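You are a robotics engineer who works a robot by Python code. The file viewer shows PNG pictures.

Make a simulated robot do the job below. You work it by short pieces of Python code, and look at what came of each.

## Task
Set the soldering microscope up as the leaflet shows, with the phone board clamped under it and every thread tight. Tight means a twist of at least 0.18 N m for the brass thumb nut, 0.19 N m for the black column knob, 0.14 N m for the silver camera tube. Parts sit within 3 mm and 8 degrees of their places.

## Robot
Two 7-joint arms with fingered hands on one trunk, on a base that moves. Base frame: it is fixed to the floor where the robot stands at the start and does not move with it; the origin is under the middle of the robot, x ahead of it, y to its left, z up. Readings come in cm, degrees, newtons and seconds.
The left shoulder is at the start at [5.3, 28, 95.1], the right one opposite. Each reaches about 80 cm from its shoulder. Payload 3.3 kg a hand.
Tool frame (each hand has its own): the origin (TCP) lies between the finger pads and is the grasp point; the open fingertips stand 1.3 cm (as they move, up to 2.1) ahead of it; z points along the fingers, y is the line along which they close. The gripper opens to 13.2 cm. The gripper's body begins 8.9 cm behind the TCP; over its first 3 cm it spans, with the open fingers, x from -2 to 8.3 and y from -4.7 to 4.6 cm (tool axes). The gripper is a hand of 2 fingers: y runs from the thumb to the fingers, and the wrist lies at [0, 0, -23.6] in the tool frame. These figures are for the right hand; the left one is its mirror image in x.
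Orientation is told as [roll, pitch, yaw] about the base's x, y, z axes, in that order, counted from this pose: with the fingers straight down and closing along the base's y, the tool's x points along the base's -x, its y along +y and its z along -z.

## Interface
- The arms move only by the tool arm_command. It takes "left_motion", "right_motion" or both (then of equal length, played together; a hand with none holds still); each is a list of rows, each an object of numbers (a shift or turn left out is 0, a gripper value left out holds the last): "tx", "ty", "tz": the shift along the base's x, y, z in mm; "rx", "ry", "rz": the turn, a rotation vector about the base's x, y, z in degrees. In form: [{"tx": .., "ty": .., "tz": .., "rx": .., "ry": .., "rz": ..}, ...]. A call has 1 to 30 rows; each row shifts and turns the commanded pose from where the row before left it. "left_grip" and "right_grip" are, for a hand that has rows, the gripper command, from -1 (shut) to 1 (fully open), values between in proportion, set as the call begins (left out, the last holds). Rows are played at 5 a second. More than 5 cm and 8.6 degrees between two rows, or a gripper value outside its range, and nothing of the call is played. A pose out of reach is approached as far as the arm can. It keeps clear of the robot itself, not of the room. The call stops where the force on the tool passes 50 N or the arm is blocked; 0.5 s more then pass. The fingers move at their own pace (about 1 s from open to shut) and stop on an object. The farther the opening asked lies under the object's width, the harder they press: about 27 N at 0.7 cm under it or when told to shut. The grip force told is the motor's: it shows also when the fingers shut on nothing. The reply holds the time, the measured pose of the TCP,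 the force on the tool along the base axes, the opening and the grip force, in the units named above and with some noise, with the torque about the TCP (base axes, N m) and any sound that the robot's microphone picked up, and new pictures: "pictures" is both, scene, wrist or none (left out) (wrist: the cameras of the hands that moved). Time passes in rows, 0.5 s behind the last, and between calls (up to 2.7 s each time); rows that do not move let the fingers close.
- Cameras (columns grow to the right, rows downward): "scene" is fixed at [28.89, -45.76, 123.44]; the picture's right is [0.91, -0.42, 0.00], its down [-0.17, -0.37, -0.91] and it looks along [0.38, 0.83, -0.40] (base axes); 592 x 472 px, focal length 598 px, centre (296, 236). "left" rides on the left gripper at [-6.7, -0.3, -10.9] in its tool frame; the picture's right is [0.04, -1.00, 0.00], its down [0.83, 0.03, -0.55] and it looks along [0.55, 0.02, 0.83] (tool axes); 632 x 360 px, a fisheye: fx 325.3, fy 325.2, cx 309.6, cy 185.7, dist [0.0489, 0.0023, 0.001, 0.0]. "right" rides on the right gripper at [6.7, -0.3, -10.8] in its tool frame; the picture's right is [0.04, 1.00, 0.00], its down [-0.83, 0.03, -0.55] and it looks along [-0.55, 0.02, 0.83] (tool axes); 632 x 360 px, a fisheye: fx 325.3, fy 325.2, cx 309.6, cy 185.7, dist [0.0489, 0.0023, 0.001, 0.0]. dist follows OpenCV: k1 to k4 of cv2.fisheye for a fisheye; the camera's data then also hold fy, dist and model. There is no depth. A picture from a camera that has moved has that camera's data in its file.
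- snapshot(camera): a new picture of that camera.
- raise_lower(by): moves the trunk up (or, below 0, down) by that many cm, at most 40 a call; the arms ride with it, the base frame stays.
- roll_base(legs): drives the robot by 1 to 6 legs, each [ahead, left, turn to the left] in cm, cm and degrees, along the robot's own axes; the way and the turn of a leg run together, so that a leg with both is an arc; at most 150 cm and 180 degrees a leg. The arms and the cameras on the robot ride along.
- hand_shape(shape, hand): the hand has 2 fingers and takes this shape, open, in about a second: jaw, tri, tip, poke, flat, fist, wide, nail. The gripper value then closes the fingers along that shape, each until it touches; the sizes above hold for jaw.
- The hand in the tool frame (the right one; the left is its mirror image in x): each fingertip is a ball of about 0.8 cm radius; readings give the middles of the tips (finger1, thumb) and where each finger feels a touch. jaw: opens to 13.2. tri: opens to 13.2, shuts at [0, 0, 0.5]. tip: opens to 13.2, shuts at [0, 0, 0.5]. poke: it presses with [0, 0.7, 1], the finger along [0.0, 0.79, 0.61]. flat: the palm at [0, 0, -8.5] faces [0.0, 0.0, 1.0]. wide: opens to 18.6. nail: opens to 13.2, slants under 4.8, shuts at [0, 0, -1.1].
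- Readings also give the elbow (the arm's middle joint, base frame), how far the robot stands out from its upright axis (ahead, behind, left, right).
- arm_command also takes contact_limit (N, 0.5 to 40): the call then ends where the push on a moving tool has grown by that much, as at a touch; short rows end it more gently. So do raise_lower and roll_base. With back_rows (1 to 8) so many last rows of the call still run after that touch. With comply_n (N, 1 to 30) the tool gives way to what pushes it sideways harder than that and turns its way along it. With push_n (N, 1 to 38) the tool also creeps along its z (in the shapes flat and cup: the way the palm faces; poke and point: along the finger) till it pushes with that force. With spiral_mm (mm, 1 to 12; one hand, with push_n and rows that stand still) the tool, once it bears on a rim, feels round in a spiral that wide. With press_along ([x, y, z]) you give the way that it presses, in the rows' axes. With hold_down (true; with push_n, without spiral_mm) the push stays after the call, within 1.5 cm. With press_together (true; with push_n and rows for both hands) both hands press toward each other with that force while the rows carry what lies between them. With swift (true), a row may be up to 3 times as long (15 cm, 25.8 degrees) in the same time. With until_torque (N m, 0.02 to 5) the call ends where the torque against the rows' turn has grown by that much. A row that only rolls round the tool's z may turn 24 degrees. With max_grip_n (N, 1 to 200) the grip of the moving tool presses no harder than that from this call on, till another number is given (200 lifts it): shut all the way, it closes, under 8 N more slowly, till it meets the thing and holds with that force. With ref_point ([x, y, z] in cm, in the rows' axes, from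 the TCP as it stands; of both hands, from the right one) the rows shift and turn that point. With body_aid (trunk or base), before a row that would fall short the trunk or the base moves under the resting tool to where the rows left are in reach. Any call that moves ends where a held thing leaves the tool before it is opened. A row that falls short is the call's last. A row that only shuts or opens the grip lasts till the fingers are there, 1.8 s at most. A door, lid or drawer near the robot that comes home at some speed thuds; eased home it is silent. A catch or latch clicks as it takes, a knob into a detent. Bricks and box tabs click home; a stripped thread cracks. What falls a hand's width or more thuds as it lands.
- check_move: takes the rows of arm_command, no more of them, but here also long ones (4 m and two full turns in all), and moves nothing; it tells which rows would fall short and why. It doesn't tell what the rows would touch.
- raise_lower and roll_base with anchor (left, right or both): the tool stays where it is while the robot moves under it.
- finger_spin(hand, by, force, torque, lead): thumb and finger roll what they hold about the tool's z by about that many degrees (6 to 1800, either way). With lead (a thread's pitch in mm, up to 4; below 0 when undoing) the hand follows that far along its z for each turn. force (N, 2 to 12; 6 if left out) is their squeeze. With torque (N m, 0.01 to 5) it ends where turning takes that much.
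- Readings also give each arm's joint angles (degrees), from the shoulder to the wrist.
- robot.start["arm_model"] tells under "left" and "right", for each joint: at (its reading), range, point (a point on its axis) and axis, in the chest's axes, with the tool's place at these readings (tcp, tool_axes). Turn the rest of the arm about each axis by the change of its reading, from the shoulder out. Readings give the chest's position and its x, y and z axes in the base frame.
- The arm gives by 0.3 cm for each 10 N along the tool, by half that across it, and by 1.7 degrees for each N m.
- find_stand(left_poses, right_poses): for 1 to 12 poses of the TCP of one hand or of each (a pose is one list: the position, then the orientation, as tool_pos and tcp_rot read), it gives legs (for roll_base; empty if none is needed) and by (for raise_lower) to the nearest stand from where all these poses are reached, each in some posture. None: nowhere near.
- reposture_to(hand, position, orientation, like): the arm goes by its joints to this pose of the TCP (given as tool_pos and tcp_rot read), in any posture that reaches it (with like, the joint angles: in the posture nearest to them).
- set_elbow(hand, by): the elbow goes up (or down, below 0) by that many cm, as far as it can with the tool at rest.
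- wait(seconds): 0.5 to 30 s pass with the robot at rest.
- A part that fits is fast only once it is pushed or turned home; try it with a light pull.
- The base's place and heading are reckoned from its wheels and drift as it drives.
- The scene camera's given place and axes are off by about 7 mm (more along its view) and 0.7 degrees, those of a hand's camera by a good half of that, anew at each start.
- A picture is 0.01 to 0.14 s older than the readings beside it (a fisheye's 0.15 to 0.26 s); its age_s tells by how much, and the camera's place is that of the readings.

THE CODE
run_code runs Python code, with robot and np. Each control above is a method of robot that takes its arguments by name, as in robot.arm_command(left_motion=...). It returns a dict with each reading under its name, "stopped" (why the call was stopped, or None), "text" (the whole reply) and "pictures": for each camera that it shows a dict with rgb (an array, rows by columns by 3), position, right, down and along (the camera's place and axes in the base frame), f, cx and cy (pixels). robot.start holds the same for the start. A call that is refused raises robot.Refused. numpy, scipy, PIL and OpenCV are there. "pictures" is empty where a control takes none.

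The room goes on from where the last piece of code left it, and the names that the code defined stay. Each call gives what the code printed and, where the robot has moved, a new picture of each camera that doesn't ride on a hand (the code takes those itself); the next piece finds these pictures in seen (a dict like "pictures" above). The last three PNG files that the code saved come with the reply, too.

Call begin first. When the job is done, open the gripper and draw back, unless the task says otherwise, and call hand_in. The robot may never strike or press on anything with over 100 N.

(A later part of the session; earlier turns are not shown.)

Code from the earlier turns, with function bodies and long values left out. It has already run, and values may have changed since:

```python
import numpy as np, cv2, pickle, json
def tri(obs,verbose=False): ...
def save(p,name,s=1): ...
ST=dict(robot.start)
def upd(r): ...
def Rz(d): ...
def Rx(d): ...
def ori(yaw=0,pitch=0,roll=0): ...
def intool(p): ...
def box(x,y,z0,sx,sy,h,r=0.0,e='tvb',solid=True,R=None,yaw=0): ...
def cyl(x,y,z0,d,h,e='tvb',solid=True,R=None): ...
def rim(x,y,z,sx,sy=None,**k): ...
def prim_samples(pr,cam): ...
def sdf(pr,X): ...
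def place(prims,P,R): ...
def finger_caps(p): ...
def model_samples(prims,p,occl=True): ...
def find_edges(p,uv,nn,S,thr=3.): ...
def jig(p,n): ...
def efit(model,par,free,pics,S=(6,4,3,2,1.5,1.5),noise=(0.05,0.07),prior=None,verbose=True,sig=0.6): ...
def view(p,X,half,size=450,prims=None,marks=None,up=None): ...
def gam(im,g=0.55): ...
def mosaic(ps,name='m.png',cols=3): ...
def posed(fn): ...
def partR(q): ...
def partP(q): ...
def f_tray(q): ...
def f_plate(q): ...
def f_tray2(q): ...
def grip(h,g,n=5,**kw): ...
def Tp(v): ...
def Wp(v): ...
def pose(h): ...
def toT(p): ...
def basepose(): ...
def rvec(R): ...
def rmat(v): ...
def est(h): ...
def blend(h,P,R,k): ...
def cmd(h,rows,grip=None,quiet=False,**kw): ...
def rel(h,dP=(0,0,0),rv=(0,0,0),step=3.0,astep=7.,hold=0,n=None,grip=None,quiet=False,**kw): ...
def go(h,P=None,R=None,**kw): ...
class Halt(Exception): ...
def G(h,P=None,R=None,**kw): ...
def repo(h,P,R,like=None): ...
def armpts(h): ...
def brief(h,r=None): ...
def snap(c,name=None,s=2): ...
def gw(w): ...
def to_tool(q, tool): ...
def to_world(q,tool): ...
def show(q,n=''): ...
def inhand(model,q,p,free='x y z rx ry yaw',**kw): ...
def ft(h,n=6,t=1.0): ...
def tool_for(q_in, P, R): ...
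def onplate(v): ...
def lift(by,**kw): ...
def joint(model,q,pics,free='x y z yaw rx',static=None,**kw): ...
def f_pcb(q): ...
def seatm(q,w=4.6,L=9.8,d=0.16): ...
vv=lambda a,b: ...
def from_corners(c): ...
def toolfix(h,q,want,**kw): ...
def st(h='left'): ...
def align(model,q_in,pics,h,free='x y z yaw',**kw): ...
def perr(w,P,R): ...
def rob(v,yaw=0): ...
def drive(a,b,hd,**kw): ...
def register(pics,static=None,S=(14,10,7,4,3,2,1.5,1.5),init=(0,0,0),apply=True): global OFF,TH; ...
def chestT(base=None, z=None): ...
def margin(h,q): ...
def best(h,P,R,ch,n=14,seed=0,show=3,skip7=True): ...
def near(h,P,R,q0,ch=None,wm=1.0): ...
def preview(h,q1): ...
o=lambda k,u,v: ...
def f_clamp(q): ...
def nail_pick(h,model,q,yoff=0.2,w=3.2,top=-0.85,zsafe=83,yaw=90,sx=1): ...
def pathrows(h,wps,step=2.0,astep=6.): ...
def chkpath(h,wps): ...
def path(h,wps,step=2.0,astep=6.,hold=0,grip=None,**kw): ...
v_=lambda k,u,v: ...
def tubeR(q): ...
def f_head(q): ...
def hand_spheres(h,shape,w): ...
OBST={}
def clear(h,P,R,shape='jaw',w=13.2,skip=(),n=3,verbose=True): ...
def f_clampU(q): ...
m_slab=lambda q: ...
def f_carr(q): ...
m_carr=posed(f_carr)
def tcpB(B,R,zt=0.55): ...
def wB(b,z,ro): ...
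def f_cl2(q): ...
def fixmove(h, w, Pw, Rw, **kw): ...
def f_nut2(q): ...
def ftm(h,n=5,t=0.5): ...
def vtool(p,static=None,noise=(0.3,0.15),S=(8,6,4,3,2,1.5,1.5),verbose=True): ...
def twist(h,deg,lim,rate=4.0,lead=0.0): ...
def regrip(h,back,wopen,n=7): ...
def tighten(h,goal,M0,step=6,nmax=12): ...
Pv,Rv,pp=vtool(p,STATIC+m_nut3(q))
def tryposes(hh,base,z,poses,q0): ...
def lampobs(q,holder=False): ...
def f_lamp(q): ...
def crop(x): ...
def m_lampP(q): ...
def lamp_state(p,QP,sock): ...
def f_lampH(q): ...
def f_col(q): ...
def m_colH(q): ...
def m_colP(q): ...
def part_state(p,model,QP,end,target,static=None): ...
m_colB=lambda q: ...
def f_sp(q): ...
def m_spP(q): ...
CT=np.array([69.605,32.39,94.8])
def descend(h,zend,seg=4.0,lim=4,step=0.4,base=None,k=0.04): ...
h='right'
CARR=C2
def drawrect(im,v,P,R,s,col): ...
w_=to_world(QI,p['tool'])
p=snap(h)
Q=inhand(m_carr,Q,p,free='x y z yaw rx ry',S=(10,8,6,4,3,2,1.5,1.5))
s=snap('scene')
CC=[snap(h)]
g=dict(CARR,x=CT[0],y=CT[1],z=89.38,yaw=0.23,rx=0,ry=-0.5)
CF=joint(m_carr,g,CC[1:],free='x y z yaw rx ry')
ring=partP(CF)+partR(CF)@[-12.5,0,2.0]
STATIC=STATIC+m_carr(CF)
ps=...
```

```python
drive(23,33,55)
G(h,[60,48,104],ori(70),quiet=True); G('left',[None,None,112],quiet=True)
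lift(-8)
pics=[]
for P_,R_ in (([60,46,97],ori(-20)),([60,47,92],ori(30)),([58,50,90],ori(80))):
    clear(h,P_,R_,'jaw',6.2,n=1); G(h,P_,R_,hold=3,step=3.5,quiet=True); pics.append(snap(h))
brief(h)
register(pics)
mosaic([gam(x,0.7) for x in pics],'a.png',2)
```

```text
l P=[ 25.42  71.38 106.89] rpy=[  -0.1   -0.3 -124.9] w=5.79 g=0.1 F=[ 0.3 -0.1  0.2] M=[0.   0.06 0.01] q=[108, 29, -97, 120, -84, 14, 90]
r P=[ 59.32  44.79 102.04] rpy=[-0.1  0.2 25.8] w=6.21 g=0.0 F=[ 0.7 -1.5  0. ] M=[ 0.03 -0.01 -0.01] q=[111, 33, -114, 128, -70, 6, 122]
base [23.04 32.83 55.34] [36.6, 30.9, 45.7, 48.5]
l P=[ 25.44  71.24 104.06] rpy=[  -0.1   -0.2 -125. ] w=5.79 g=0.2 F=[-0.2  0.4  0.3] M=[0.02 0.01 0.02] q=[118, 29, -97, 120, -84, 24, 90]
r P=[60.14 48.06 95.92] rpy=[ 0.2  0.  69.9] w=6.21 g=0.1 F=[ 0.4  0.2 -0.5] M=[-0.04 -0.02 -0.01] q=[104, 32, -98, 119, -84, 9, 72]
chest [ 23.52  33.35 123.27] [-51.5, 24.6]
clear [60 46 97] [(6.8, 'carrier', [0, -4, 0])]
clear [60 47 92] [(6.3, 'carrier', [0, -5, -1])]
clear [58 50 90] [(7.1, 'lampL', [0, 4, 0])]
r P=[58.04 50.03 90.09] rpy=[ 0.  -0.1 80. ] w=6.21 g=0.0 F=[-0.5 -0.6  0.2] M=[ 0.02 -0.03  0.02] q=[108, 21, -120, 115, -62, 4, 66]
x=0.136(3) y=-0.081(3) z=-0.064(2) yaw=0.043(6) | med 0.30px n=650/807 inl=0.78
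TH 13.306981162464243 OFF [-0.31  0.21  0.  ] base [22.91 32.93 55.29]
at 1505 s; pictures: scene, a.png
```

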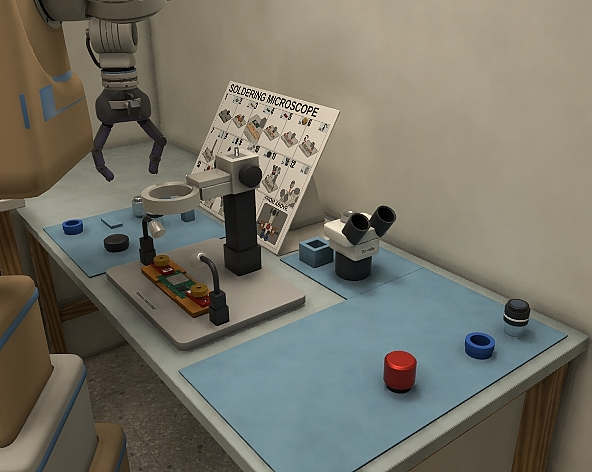

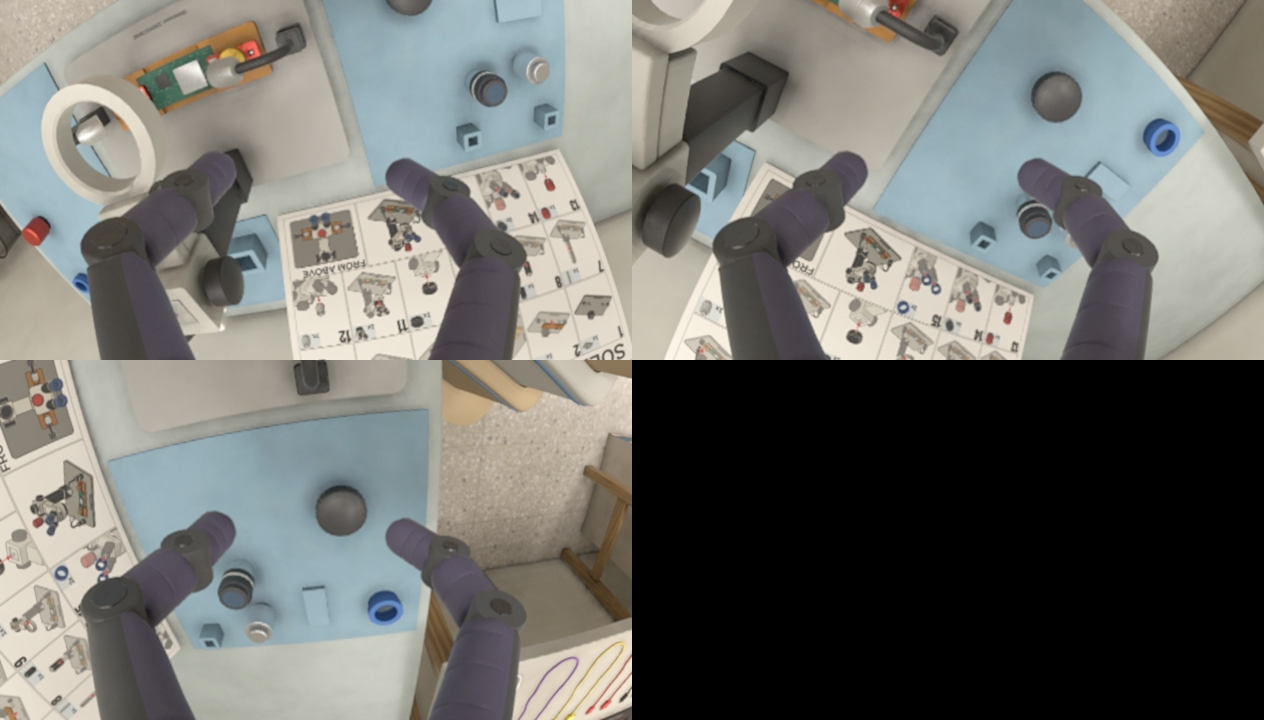

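```python
KN=[]
for P_,R_ in (([56,58,81],ori(80)),([57,59,79],ori(20)),([55.8,57.8,77],ori(50))):
    clear(h,P_,R_,'jaw',6.2,n=2); G(h,P_,R_,hold=3,step=3,quiet=True); KN.append(snap(h))
brief(h); s=snap('scene')
vs=[view(x,[55.8,57.8,73.6],3.6,520,up=[0,0,1]) for x in KN+[s]]
mosaic([gam(v,0.5) for v in vs],'a.png',2)
```

```text
clear [56 58 81] [(5.4, 'knob', [0, 4, 0]), (8.2, 'lampL', [8, 0, -12])]
clear [57 59 79] [(3.4, 'knob', [0, -4, 0]), (7.1, 'lampL', [0, -6, -5])]
clear [55.8 57.8 77. ] [(1.7, 'knob', [0, -4, 0]), (7.4, 'lampL', [0, -6, -3])]
r P=[55.83 57.78 77.07] rpy=[ 0.2  0.  49.9] w=6.21 g=0.1 F=[0.2 0.4 0.1] M=[ 0.03  0.01 -0.02] q=[85, 5, -121, 77, -58, 1, 79]
at 1511 s; pictures: scene, a.png
```

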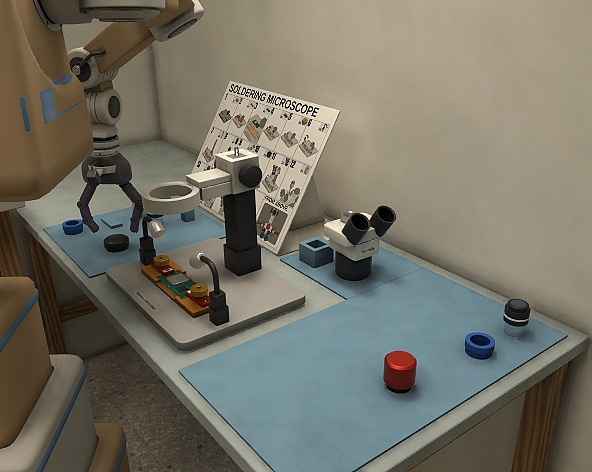

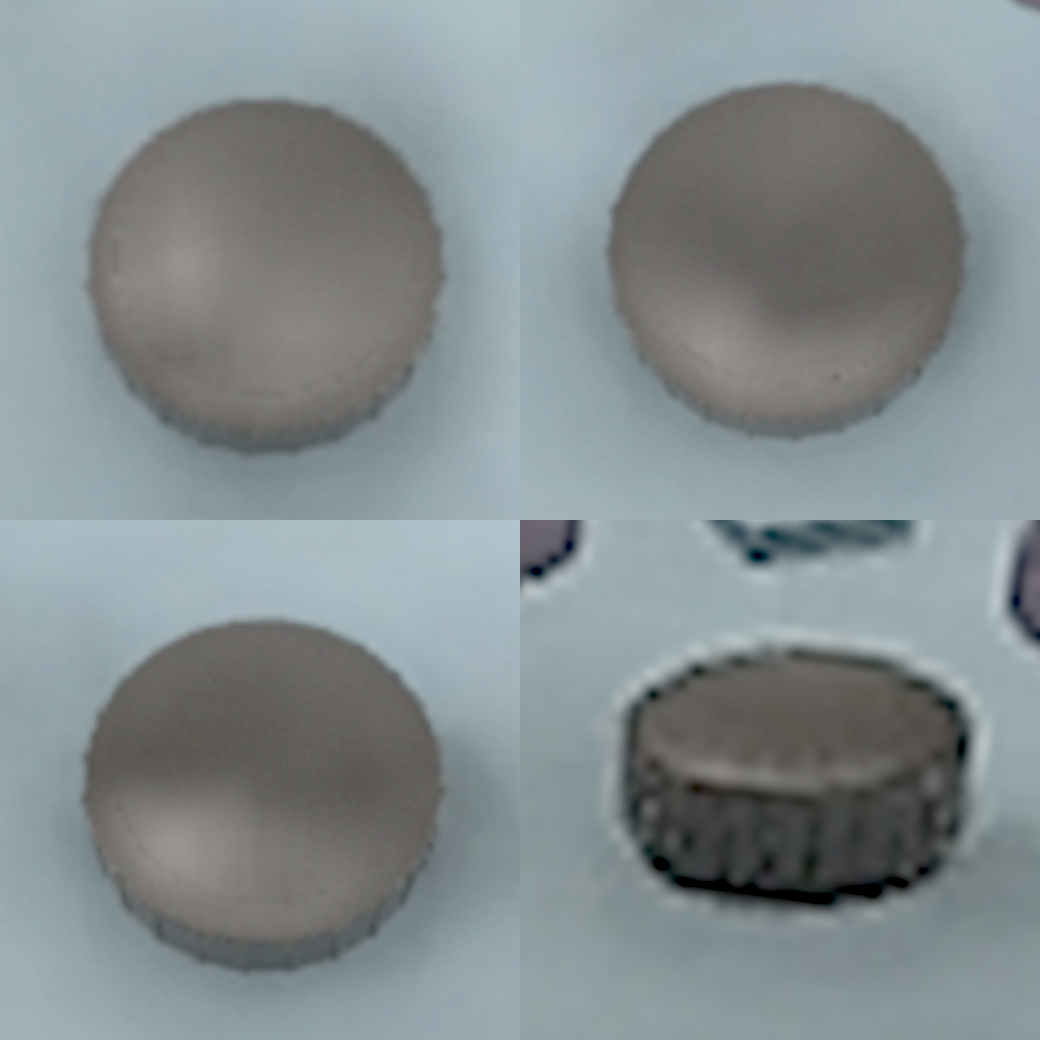

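```python
def f_knob(q): return [cyl(0,0,0,q['d'],q['h'],e='fvb')]
m_knob=posed(f_knob)
KQ=efit(m_knob,dict(x=55.8,y=57.75,z=72.4,d=4.6,h=1.7,rx=0,ry=0,yaw=0),'x y d h'.split(),KN,S=(8,6,4,3,2,1.5,1.5))
mosaic([gam(view(x,[55.8,57.8,73.6],3.6,400,up=[0,0,1],prims=m_knob(KQ)),0.5) for x in KQ['_pics']],'a.png',3)
KQ.pop('_pics')
Rg=ori(50)
G(h,[KQ['x'],KQ['y'],73.95],Rg,step=0.8,hold=3,contact_limit=3)
p=snap(h); q=efit(m_knob,KQ,'x y'.split(),[p],S=(6,4,3,2,1.5,1.5))
e=p['tool'][1].T@(partP(q)-p['tool'][0]); print(e,ST['right_fingertips'])
qi=inhand(m_knob,to_tool(q,p['tool']),p,free='x y z')
```

```text
x=55.942(3) y=57.801(3) d=5.015(2) h=1.167(6) | med 0.28px n=155/156 inl=0.93
r P=[56.04 57.74 73.92] rpy=[ 0.2  0.  49.8] w=6.21 g=0.1 F=[-0.1 -0.3 -0.2] M=[-0.01 -0.03 -0.03] q=[80, 4, -122, 71, -55, 0, 76]
x=55.962(5) y=57.901(5) | med 0.79px n=50/52 inl=0.42
[-0.1   0.18  1.54] [[-0.02, 3.9, 0.44], [-0.02, -3.85, 0.38]]
x=-0.026(2) y=0.157(1) z=1.226(2) | med 0.31px n=50/52 inl=0.92
  world [55.89 57.88 72.71] rx,ry,yaw [ 0.04 -0.09  0.09]
at 1513 s; pictures: scene, a.png
```

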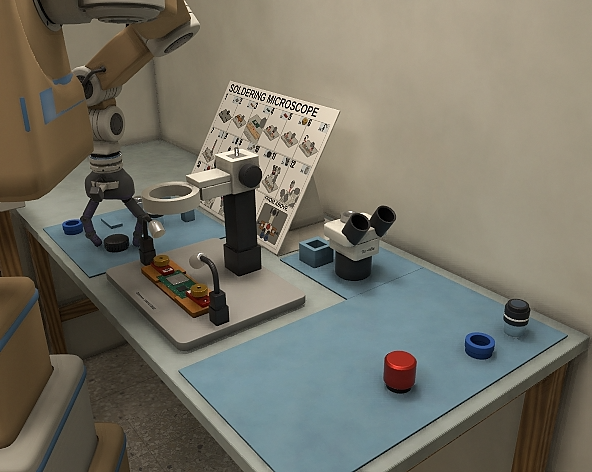

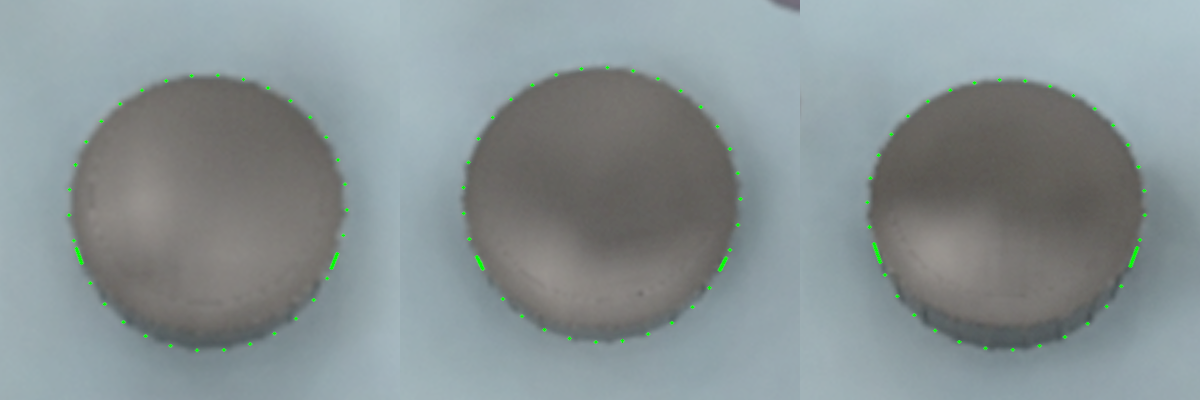

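```python
KQ=efit(m_knob,dict(KQ,z=72.8,d=4.8,h=1.3),'x y z d h'.split(),KN+[p],S=(6,4,3,2,1.5,1.5))
pp=KQ['_pics']
mosaic([gam(view(x,[55.8,57.8,73.6],3.6,450,up=[0,0,1],prims=m_knob(KQ)),0.5) for x in pp[2:]+[s]],'a.png',3)
KQ.pop('_pics')
qi=inhand(m_knob,to_tool(KQ,p['tool']),p,free='x y z')
```

```text
x=55.812(4) y=57.646(4) z=73.091(13) d=4.853(4) h=1.064(4) | med 0.26px n=205/208 inl=0.94
x=0.221(1) y=0.145(1) z=0.745(2) | med 0.28px n=49/52 inl=0.88
  world [55.74 57.69 73.19] rx,ry,yaw [ 0.04 -0.09  0.09]
at 1513 s; pictures: a.png
```

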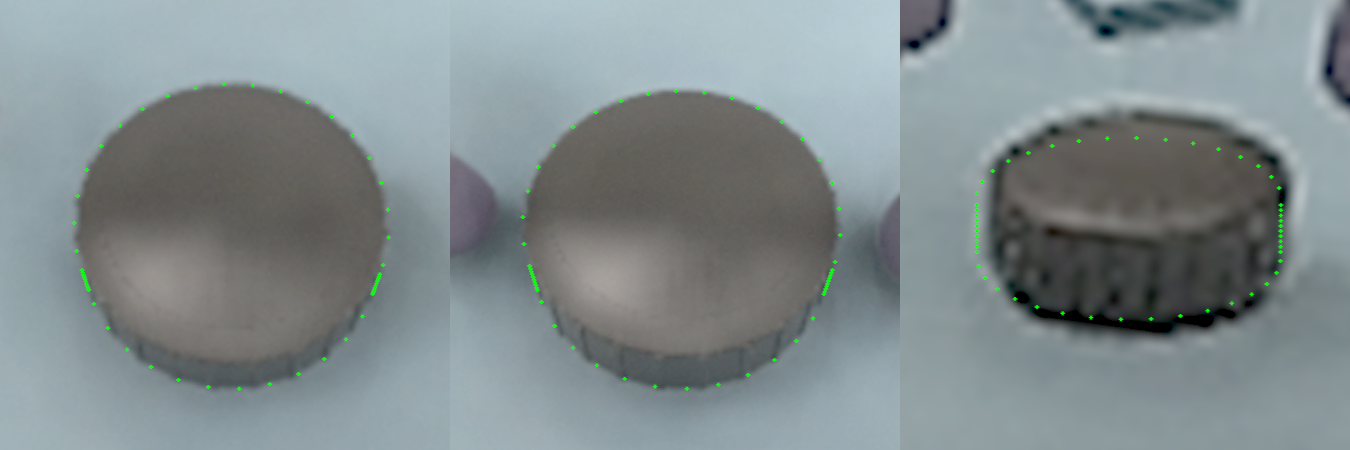

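```python
rel(h,p['tool'][1]@np.array([0.16,0.145,-0.1]),n=1,hold=2,quiet=True)
p1=snap(h); qa=inhand(m_knob,dict(qi,x=0.05,y=0,z=0.85),p1,free='x y z')
F0,M0,_=ftm(h,2)
grip(h,-1,8,max_grip_n=12); print(ST['right_fingertips'])
rel(h,[0,0,1.5],n=2,hold=2)
F,M,_=ftm(h,2); print('load',F-F0)
p=snap(h); qi=inhand(m_knob,qa,p,free='x y z'); qi2=inhand(m_knob,qi,p,free='x y z rx ry')
s=snap('scene')
mosaic([gam(view(p,est(h)[0],4,600,prims=m_knob(to_world(qi,p['tool']))),0.5),gam(view(s,est(h)[0],5,600,up=[0,0,1]),0.5)],'a.png')
```

```text
x=0.034(2) y=0.010(1) z=0.829(2) | med 0.25px n=49/52 inl=0.90
  world [55.77 57.7  73.25] rx,ry,yaw [ 0.06 -0.06  0.04]
r P=[55.74 57.75 74.14] rpy=[ 0.2  0.  49.8] w=4.3 g=11.9 F=[ 0.1 -0.2  0. ] M=[-0.04 -0.    0.01] q=[81, 4, -122, 72, -55, 0, 76] | right_touch: [[0.07, 2.33, 0.41], [0.0, -2.25, 0.38]]
[[0.0, 2.77, 0.55], [0.07, -2.89, 0.42]]
r P=[55.69 57.81 75.62] rpy=[ 0.2  0.  49.8] w=4.3 g=12.4 F=[-0.2 -0.3 -0.2] M=[ 0.01 -0.01 -0.03] q=[83, 4, -123, 75, -56, 1, 78] | right_touch: [[-0.09, 2.26, 0.49], [0.03, -2.25, 0.44]]
load [-0.04  0.04 -0.37]
x=0.031(2) y=0.049(1) z=0.775(3) | med 0.17px n=42/45 inl=0.86
  world [55.71 57.79 74.82] rx,ry,yaw [ 0.1  -0.03  0.  ]
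x=0.024(3) y=0.054(1) z=0.794(4) rx=1.009(106) ry=0.266(108) | med 0.09px n=41/45 inl=0.93
  world [55.71 57.8  74.8 ] rx,ry,yaw [1.11 0.24 0.  ]
at 1519 s; pictures: scene, a.png
```

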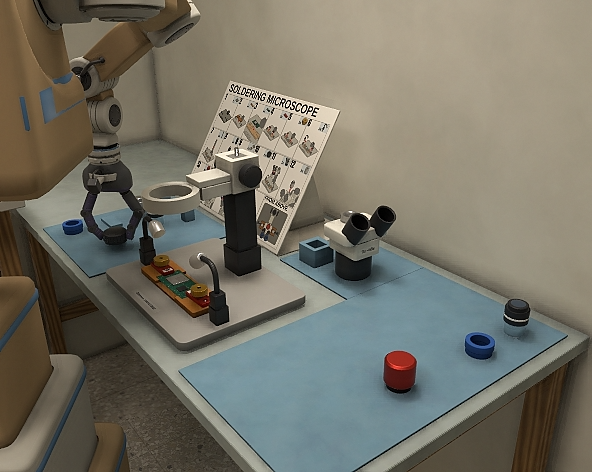

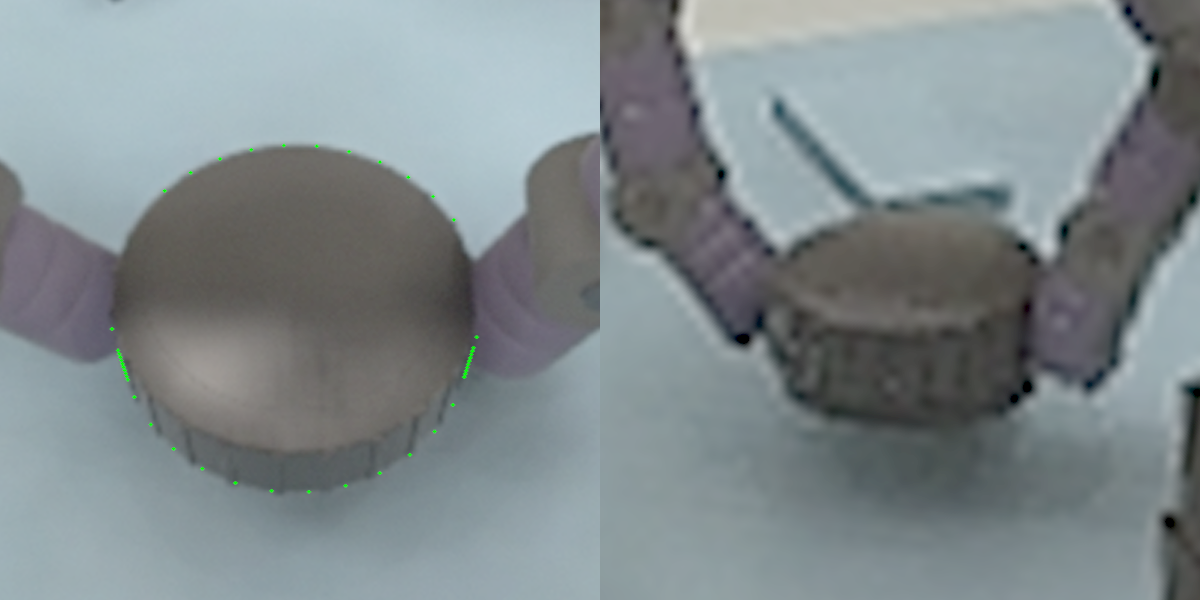

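```python
QI=dict(qi,x=0.05); OBST.pop('knob',None)
Rn=ori(90); STUDC=np.array([69.605,32.385,96.3])
Pt=np.r_[STUDC[:2],98.8]-np.r_[(Rn@partP(QI))[:2],0]
wps=[([56.5,57,88],ori(55)),([61,49,98],ori(70)),([67,38,100],ori(85)),(Pt+[0,0,1],Rn),(Pt,Rn)]
for P_,R_ in wps: clear(h,P_,R_,'jaw',4.4,n=1)
path(h,wps,step=2.5,hold=3)
p=snap(h); QI=inhand(m_knob,QI,p,free='x y')
def vtool2(p,static,occl,noise=(0.15,0.15),S=(6,4,3,2,1.5,1.5)):
    return vtool(p,list(static)+[dict(x,e='') for x in occl],noise=noise,S=S)
Pv,Rv,pp=vtool2(p,m_carr(CF),[cyl(0,0,-0.5,4.8,1.9)] and place([cyl(0,0,-0.45,4.8,1.9)],partP(to_world(QI,p['tool'])),np.eye(3)))
w_=to_world(QI,(Pv,Rv)); print(Pv,p['tool'][0],partP(w_)-STUDC)
s=snap('scene')
mosaic([gam(view(pp,STUDC,7,600,prims=m_carr(CF)+m_knob(w_)),0.8),gam(view(s,STUDC+[0,0,0.5],4.5,600,up=[0,0,1]),0.6)],'a.png')
```

```text
clear [56.5 57.  88. ] [(9.6, 'lampL', [0, -3, 0])]
clear [61 49 98] [(11.2, 'carrier', [0, -4, -1])]
clear [ 67  38 100] [(4.4, 'carrier', [0, -3, 0])]
clear [69.7 32.4 99.8] [(3.1, 'column', [0, 3, 0])]
clear [69.7 32.4 98.8] [(2.4, 'column', [0, 3, 0])]
r P=[56.59 57.12 87.62] rpy=[-0.1  0.1 55.3] w=1.28 g=0.1 F=[ 0.2 -0.4 -0.1] M=[-0.01  0.   -0.02] q=[100, 11, -115, 94, -66, 8, 82] STOP:stopped in row 7 (right hand): the held thing left the tool; the commanded pose is now the measured one | stopped in row 7 (right hand): the held thing left the tool; the commanded pose is now the measured one
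Traceback (most recent call last):
  File "code237", line 6, in <module>
    path(h,wps,step=2.5,hold=3)
    ~~~~^^^^^^^^^^^^^^^^^^^^^^^
  File "code94", line 16, in path
    if bad(r): brief(h,r); raise Halt('path stopped')
                           ^^^^^^^^^^^^^^^^^^^^^^^^^^
Halt: path stopped
at 1521 s; pictures: scene
```

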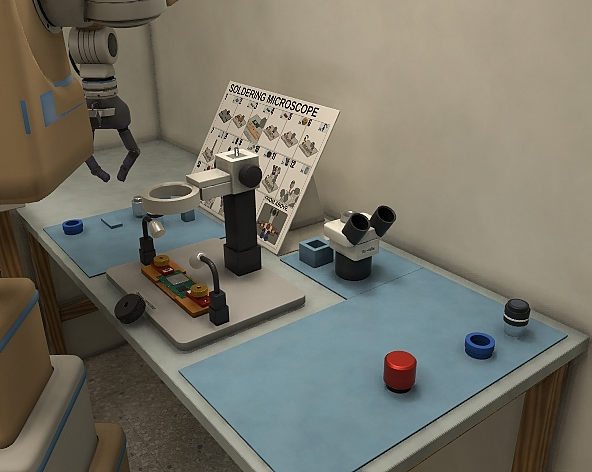

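```python
r=upd(robot.wait(seconds=1.0)); print(r['text'])
s=snap('scene'); save(s,'a.png',2)
pk=p
```

```text
time_s: 1522.1
left_tool_pos: [8.7, 75.31, 103.73]
left_tcp_rot: [-0.1, -0.2, -111.7]
left_contact_force: [-1.0, -0.2, -0.5]
left_mean force: [-0.17, 0.32, -0.16]
left_ft_torque: [-0.02, 0.0, -0.01]
left_gripper_width: 5.79
left_grasp_force: 0.0
left_shape: jaw
left_fingertips: [[-0.06, 3.7, 0.51], [0.02, -3.8, 0.58]]
left_joint angles: [119.0, 29.1, -96.9, 119.5, -84.0, 24.6, 90.1]
left_elbow: [-12.3, 76.4, 135.11]
right_tool_pos: [42.26, 68.4, 87.62]
right_tcp_rot: [0.0, 0.0, 68.6]
right_contact_force: [-0.5, -0.2, 0.0]
right_mean force: [-0.16, 0.21, -0.09]
right_ft_torque: [0.0, -0.02, -0.02]
right_gripper_width: 0.03
right_grasp_force: 11.7
right_shape: tip
right_fingertips: [[-0.06, 0.51, 0.52], [0.04, -0.57, 0.38]]
right_joint angles: [100.3, 11.0, -115.4, 93.5, -65.9, 7.3, 82.0]
right_elbow: [55.7, 54.82, 126.03]
trunk travel left (down, up): [-50.8, 25.3]
robot x, y, heading: [15.06, 37.19, 68.6]
stands out: [42.9, 30.9, 45.7, 37.5]
chest position: [15.39, 38.02, 122.57]
chest axes: [[0.3687, 0.9293, -0.022], [-0.9295, 0.3688, -0.0005], [0.0077, 0.0206, 0.9998]]
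at 1522 s; pictures: scene, a.png
```

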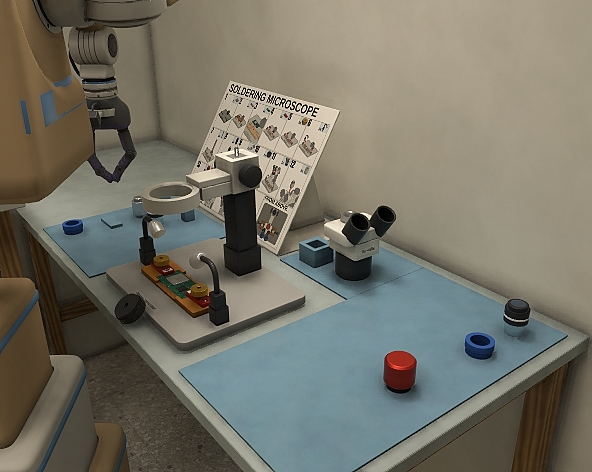

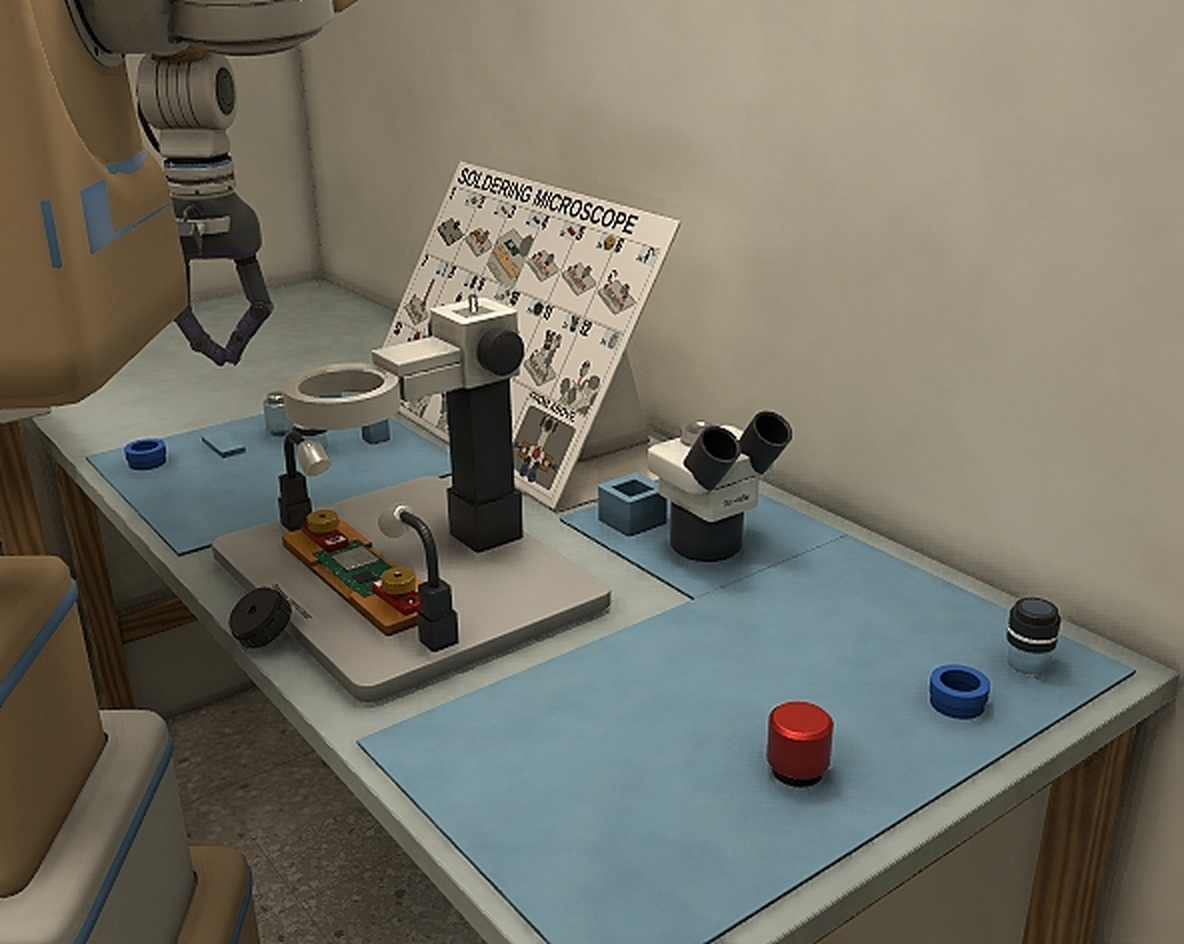

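```python
rel(h,[0,0,12],n=4,grip=gw(6.5),max_grip_n=200,quiet=True)
drive(11,26,45)
pics=[]
for P_,R_ in (([49,41,97],ori(10,-10)),([47,33,90],ori(0,-15)),([47,27,86],ori(40,-10))):
    clear(h,P_,R_,'jaw',6.5,n=2)
chkpath(h,[([49,41,97],ori(10,-10)),([47,33,90],ori(0,-15)),([47,27,86],ori(40,-10)),([47.5,32,75],ori(0,-12))])
```

```text
l P=[ 20.34  63.77 103.93] rpy=[  -0.1   -0.2 -135.2] w=5.79 g=0.1 F=[ 0.8  0.7 -1.1] M=[0.   0.   0.01] q=[118, 29, -97, 120, -84, 24, 90]
r P=[48.48 44.02 99.58] rpy=[ 0.  -0.1 45.1] w=6.45 g=0.0 F=[ 0.2 -0.3  0.1] M=[-0.01  0.    0.01] q=[116, 13, -111, 98, -72, 22, 84]
base [11.32 26.21 44.79] [42.8, 30.2, 45.8, 37.8]
clear [49 41 97] [(6.0, 'carrier', [0, -4, 0]), (13.1, 'lampL', [0, -4, 0])]
clear [47 33 90] [(5.1, 'carrier', [0, -4, 0]), (9.4, 'lampL', [0, 4, 0])]
clear [47 27 86] [(5.6, 'lampR', [0, -4, 0]), (6.3, 'carrier', [0, -6, -2])]
every row is in reach
right fingertips at the last pose, as now bent (base frame): [[38.4, 45.8, 74.4], [40.3, 37.9, 74.4]]
at 1525 s; pictures: scene
```

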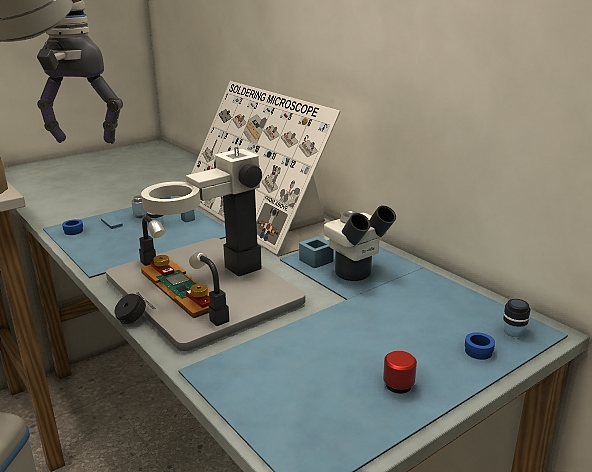

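```python
pics=[]
wl=[([49,41,97],ori(10,-10)),([47,33,88],ori(0,-15)),([47,36,82],ori(-30,-10)),([47,32,81],ori(50,-8,8)),([46,35,80.5],ori(90,-5,25))]
for P_,R_ in wl: clear(h,P_,R_,'jaw',6.5,n=1)
chkpath(h,wl)
for P_,R_ in wl:
    G(h,P_,R_,hold=3,step=3,quiet=True); pics.append(snap(h))
brief(h)
register(pics[:3])
vs=[view(x,[47.8,32,74.3],4.5,450,up=[0,0,1]) for x in pics[1:]+[snap('scene')]]
mosaic([gam(v,0.5) for v in vs],'a.png',3)
mosaic([gam(x,0.7) for x in pics[:2]],'b.png',2)
```

```text
clear [49 41 97] [(6.0, 'carrier', [0, -4, 0])]
clear [47 33 88] [(5.4, 'carrier', [0, -4, 0])]
clear [47 36 82] [(5.4, 'lampL', [0, 5, -1])]
clear [47 32 81] [(3.2, 'carrier', [0, -5, -6])]
clear [46.  35.  80.5] [(2.2, 'carrier', [0, -4, -7])]
every row is in reach
right fingertips at the last pose, as now bent (base frame): [[33.2, 43.8, 79.6], [41.0, 45.6, 80.3]]
r P=[45.85 35.12 80.34] rpy=[ -5.2 -24.7  92. ] w=6.46 g=0.0 F=[-1.2 -0.7  0.3] M=[-0.   -0.02 -0.04] q=[82, 39, -125, 129, -36, -48, 22]
x=0.082(3) y=0.124(3) z=-0.032(2) yaw=0.064(5) | med 0.33px n=1518/1701 inl=0.77
TH 13.370731293600906 OFF [-0.43  0.15  0.  ] base [11.23 26.14 44.83]
at 1537 s; pictures: scene, a.png, b.png
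```

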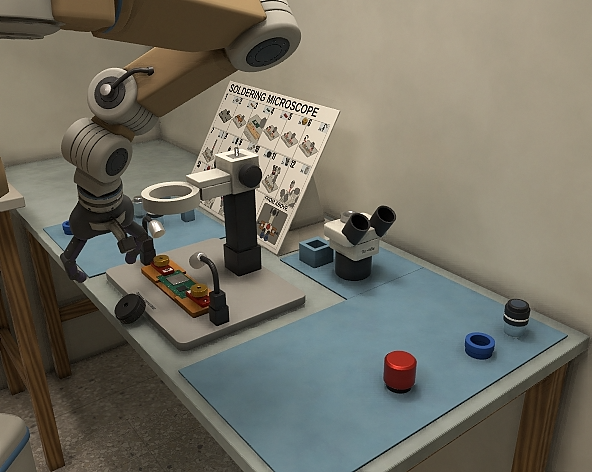

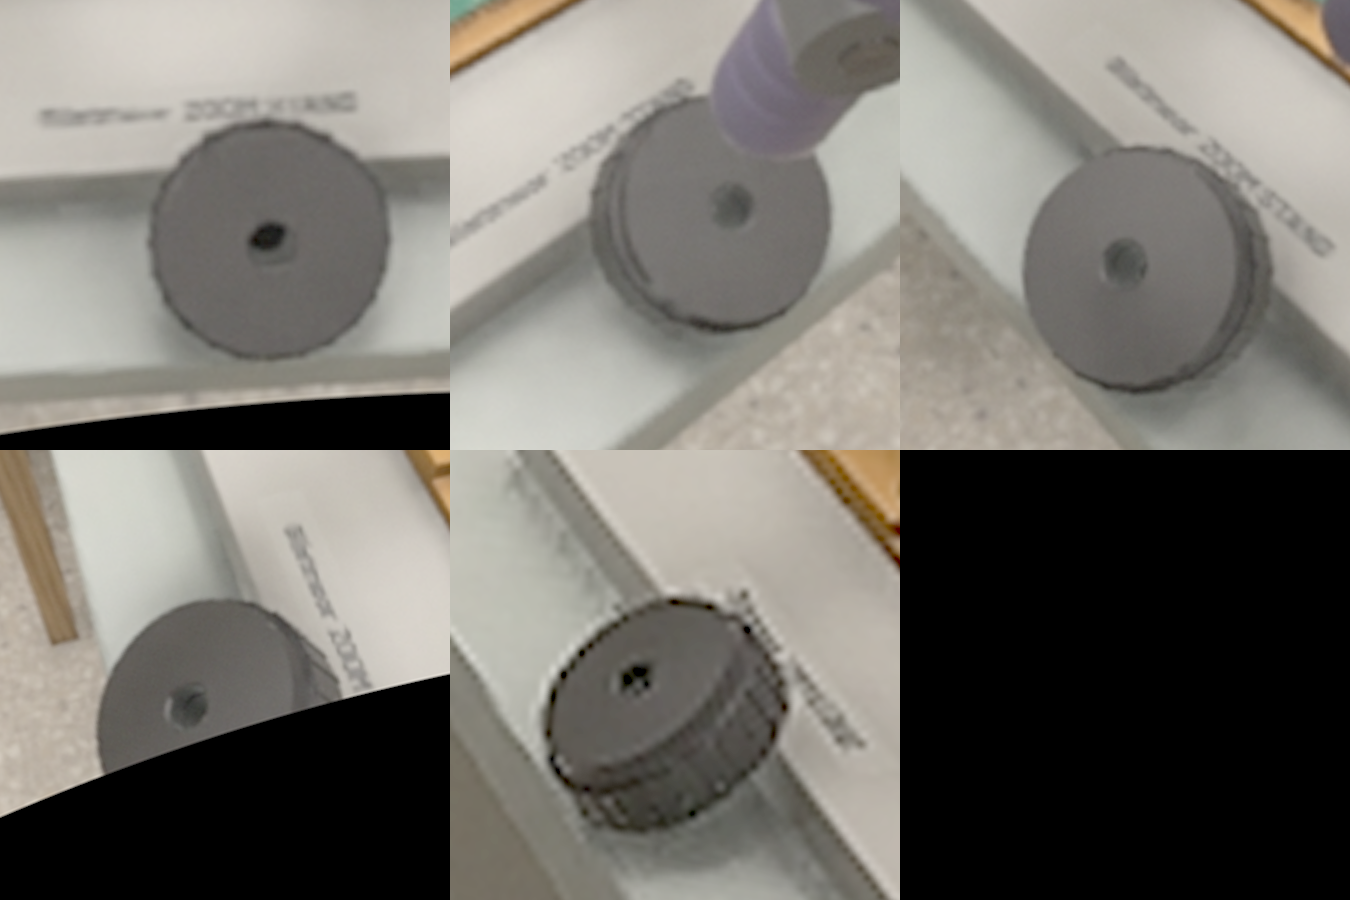

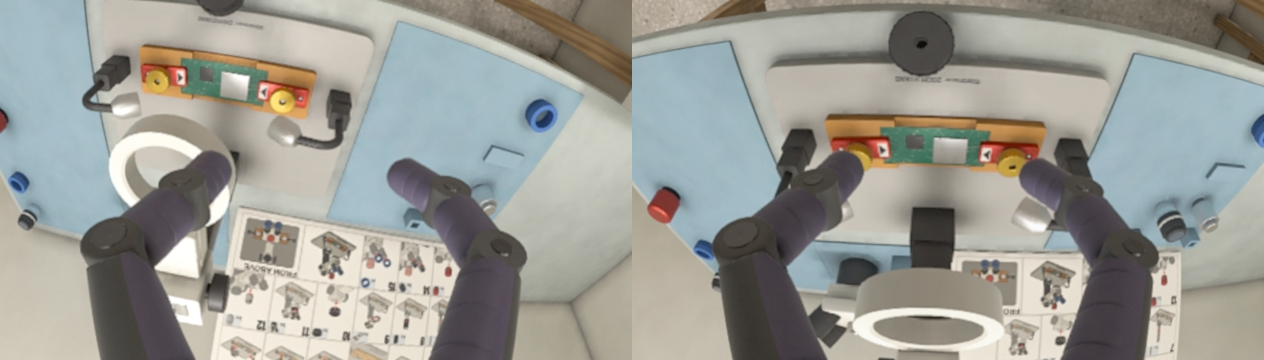

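```python
pk=[]
for x in pics[1:]:
    Pv,Rv,pp=vtool(x); print(Pv-x['tool'][0]); pk.append(pp)
vs=[view(x,[47.8,32,74.3],4.5,450,up=[0,0,1]) for x in pics[1:]]
H0=tri([(vs[0],(271,243)),(vs[1],(732-450,206)),(vs[2],(1125-900,261)),(vs[3],(186,705-450))],True)
def f_knob(q): return [cyl(0,0,0,q['d1'],q['h1'],e='tvb'),cyl(0,0,q['z2'],q['d2'],q['z3']-q['z2'],e='tv'),cyl(0,0,-0.001,q['dh'],0.001,e='b',solid=False)]
m_knob=posed(f_knob)
g=dict(x=H0[0],y=H0[1],z=H0[2],R0=Rx(180),rx=0,ry=32,yaw=0,d1=4.4,h1=0.35,z2=0.6,z3=1.8,d2=4.7,dh=0.95)
print(partR(g)[:,2])
mosaic([gam(view(x,H0,3.5,450,up=[0,0,1],prims=m_knob(g)),0.5) for x in pk],'a.png',2)
save(gam(view(pk[2],H0,3,900,up=[0,0,1]),0.45),'b.png')
```

```text
| med 0.34px n=500/585 inl=0.81
[-0.1  -0.12  0.09]
 | med 0.33px n=402/455 inl=0.83
[-0.07 -0.07 -0.  ]
 | med 0.34px n=526/612 inl=0.82
[-0.05 -0.09  0.14]
 | med 0.22px n=275/289 inl=0.83
[ 0.11 -0.16  0.14]
[46.97 31.14 75.04] [[0.8, 2.8], [4.3, 1.0], [-3.6, -1.4], [7.9, -2.4]]
[ 0.53 -0.   -0.85]
at 1537 s; pictures: a.png, b.png
```

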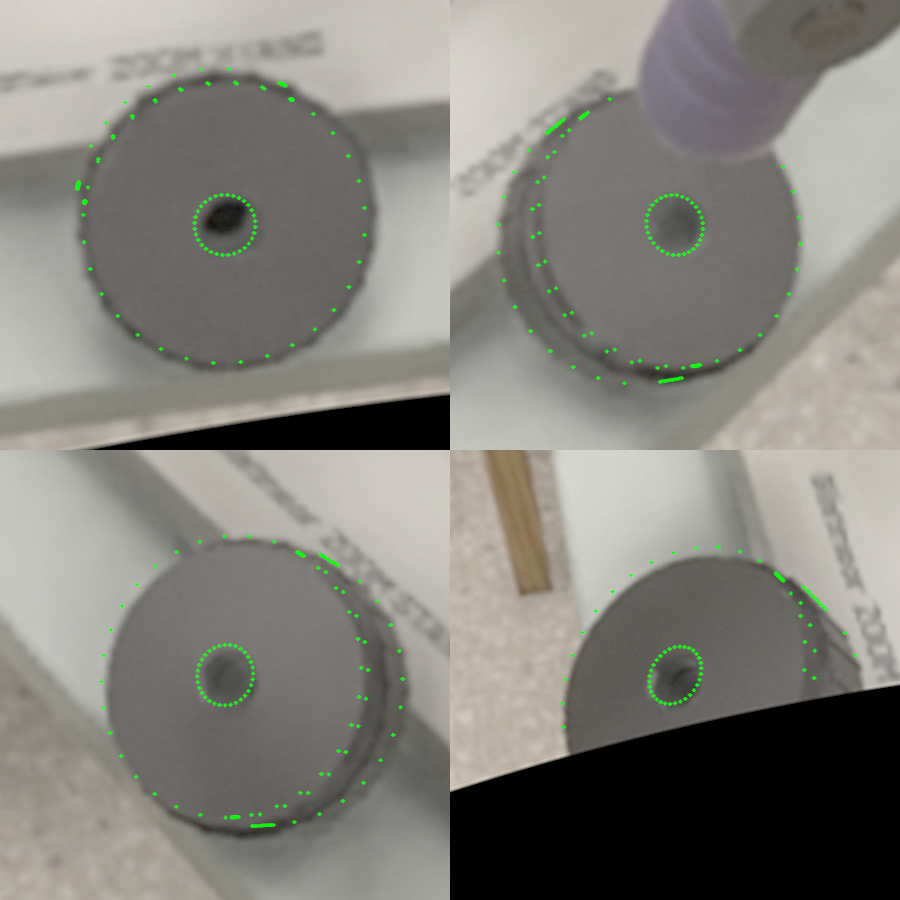

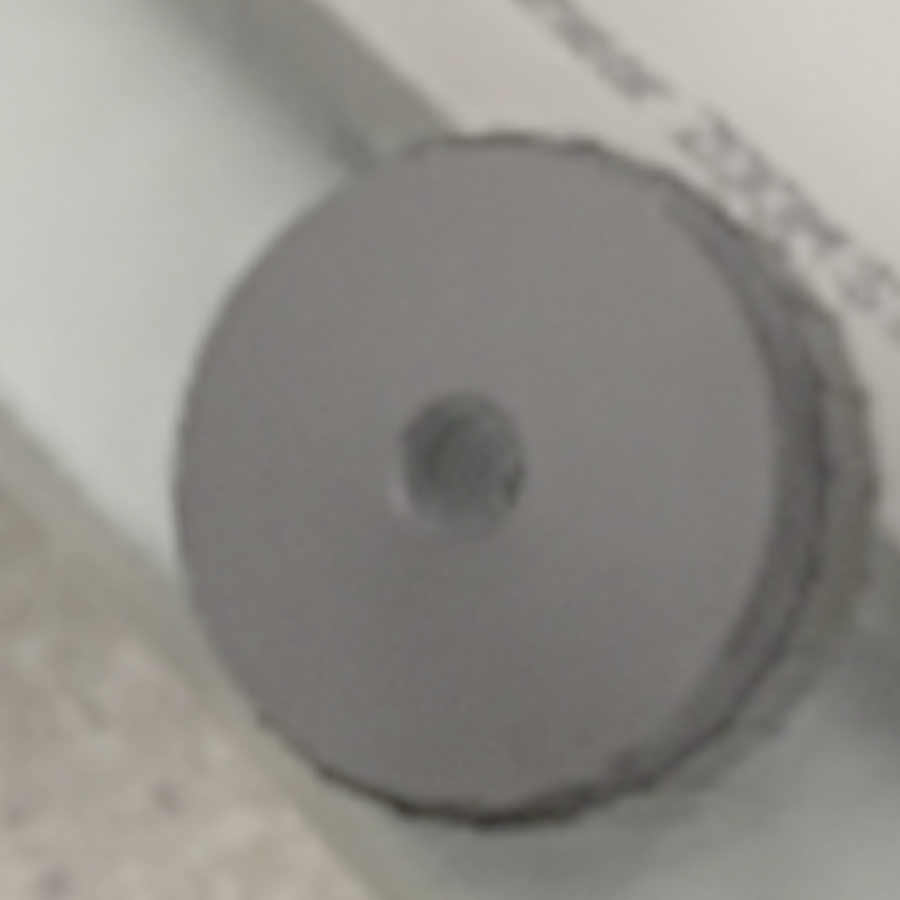

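```python
def f_knob(q): return [cyl(0,0,0,q['d1'],q['h1'],e='b'),cyl(0,0,q['z2'],q['d2'],q['z3']-q['z2'],e='tvb'),cyl(0,0,-0.001,q['dh'],0.001,e='b',solid=False)]
m_knob=posed(f_knob)
g.update(x=H0[0]-0.06,y=H0[1]-0.1,z=H0[2]+0.08,d1=4.3,h1=0.45,z2=0.5,dh=0.9,z3=1.7)
KL=efit(m_knob,g,'x y z rx ry d1 d2 z2 z3 dh'.split(),pk,S=(6,4,3,2,1.5,1.5),noise=(0.02,0.03))
ax=partR(KL)[:,2]; print('axis',ax,'tilt',np.degrees(np.arccos(-ax[2])))
lo=partP(KL)+ax*KL['z3']; dn=np.array([0,0,-1.])-ax*(-ax[2]); dn/=np.linalg.norm(dn); print('lowest',lo+dn*KL['d2']/2,'top face centre',lo,'edge dist',(np.array([49.4,31,73.79])-lo)@ax)
s=snap('scene')
mosaic([gam(view(x,H0,3.5,450,up=[0,0,1],prims=m_knob(KL)),0.5) for x in KL['_pics']+[s]],'a.png',3)
```

```text
x=47.020(2) y=31.069(1) z=74.882(3) rx=-1.239(48) ry=30.254(37) d1=4.487(2) d2=4.840(1) z2=0.492(3) z3=1.718(6) dh=0.883(1) | med 0.25px n=385/421 inl=0.76
axis [ 0.5  -0.02 -0.86] tilt 30.277432411725115
lowest [45.8  31.11 72.18] top face centre [47.89 31.04 73.4 ] edge dist 0.425632341710158
at 1537 s; pictures: a.png
```

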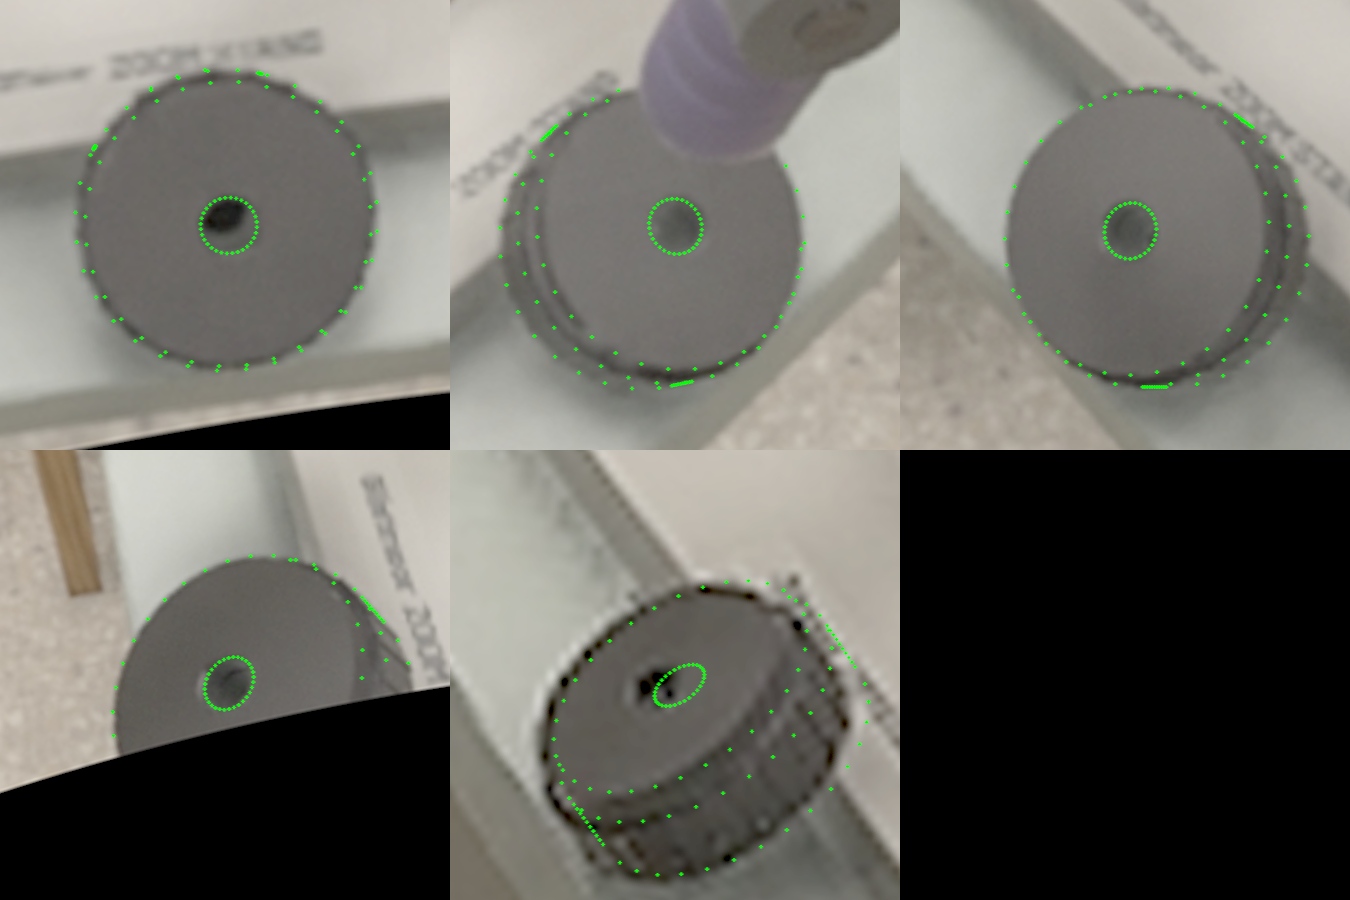

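```python
KL.pop('_pics',None); KD={k:KL[k] for k in('d1','d2','h1','z2','z3','dh')}
C=partP(KL)+partR(KL)[:,2]*1.12; print(C)
for th in (0,5,10): clear(h,tcpB(C,ori(0,-th),0.48),ori(0,-th),'jaw',6.2)
th0=6
def wk(B,lean,yaw=0): R=Rz(yaw)@ori(0,-lean); return (tcpB(B,R,0.48),R)
wps=[wk(C+[-1,0,6],th0),wk(C,th0),wk(C+[1.0,0,1.5],10),wk([50.5,29,76.6],18),wk([51,18,76.6],22),wk([54,6,76],30),wk([54,3,75.3],th0+60),wk([54,3,74.85],th0+60)]
for P_,R_ in wps: clear(h,P_,R_,'jaw',4.5,n=2)
chkpath(h,[([46,34,82],ori(40,-8))]+wps)
```

```text
[47.58 31.05 73.91]
clear [47.6 31.  74.4] [(0.8, 'carrier', [0, 0, -16]), (0.9, 'slab', [0, 4, 0]), (6.1, 'lampR', [0, -2, -11])]
clear [47.5 31.  74.4] [(0.9, 'slab', [0, 4, 0]), (2.3, 'carrier', [0, 0, -16]), (7.1, 'lampR', [0, -2, -11])]
clear [47.5 31.  74.4] [(0.9, 'slab', [0, 4, 0]), (3.7, 'carrier', [0, 0, -16]), (7.5, 'nutR', [0, -5, -1])]
clear [46.5 31.  80.4] [(4.8, 'carrier', [0, 2, -11]), (5.9, 'slab', [0, 3, 0])]
clear [47.5 31.  74.4] [(0.9, 'slab', [0, 3, 0]), (2.5, 'carrier', [0, 0, -16])]
clear [48.5 31.  75.9] [(0.9, 'slab', [0, 3, 0]), (2.7, 'carrier', [0, 0, -16])]
clear [50.4 29.  77.1] [(1.9, 'slab', [0, 3, 0]), (3.5, 'carrier', [0, 0, -16])]
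clear [50.8 18.  77. ] [(1.9, 'slab', [0, 3, 0]), (4.2, 'plate', [0, 3, 0])]
clear [53.8  6.  76.4] [(6.8, 'slab', [0, 4, -1]), (7.5, 'lampR', [0, 5, -3])]
clear [53.6  3.  75.5] [(8.6, 'slab', [0, 5, -5]), (10.5, 'plate', [0, 4, -1])]
clear [53.6  3.  75. ] [(8.4, 'slab', [0, 5, -5]), (10.5, 'plate', [0, 4, -1])]
right hand would fall short: row 16, 17, 18, 19, 20, 21 (row 16: joint 3, 5, 7 at its end (1 is at the shoulder); short by 4.0 cm and 3.0 degrees; another posture of the arm reaches the last pose; with body_aid the robot looks for a place from which the rows are in reach)
right fingertips at the last pose, as now bent (base frame): [[51.5, 19.2, 75.0], [53.4, 11.3, 75.0]]
at 1537 s; pictures: scene
```

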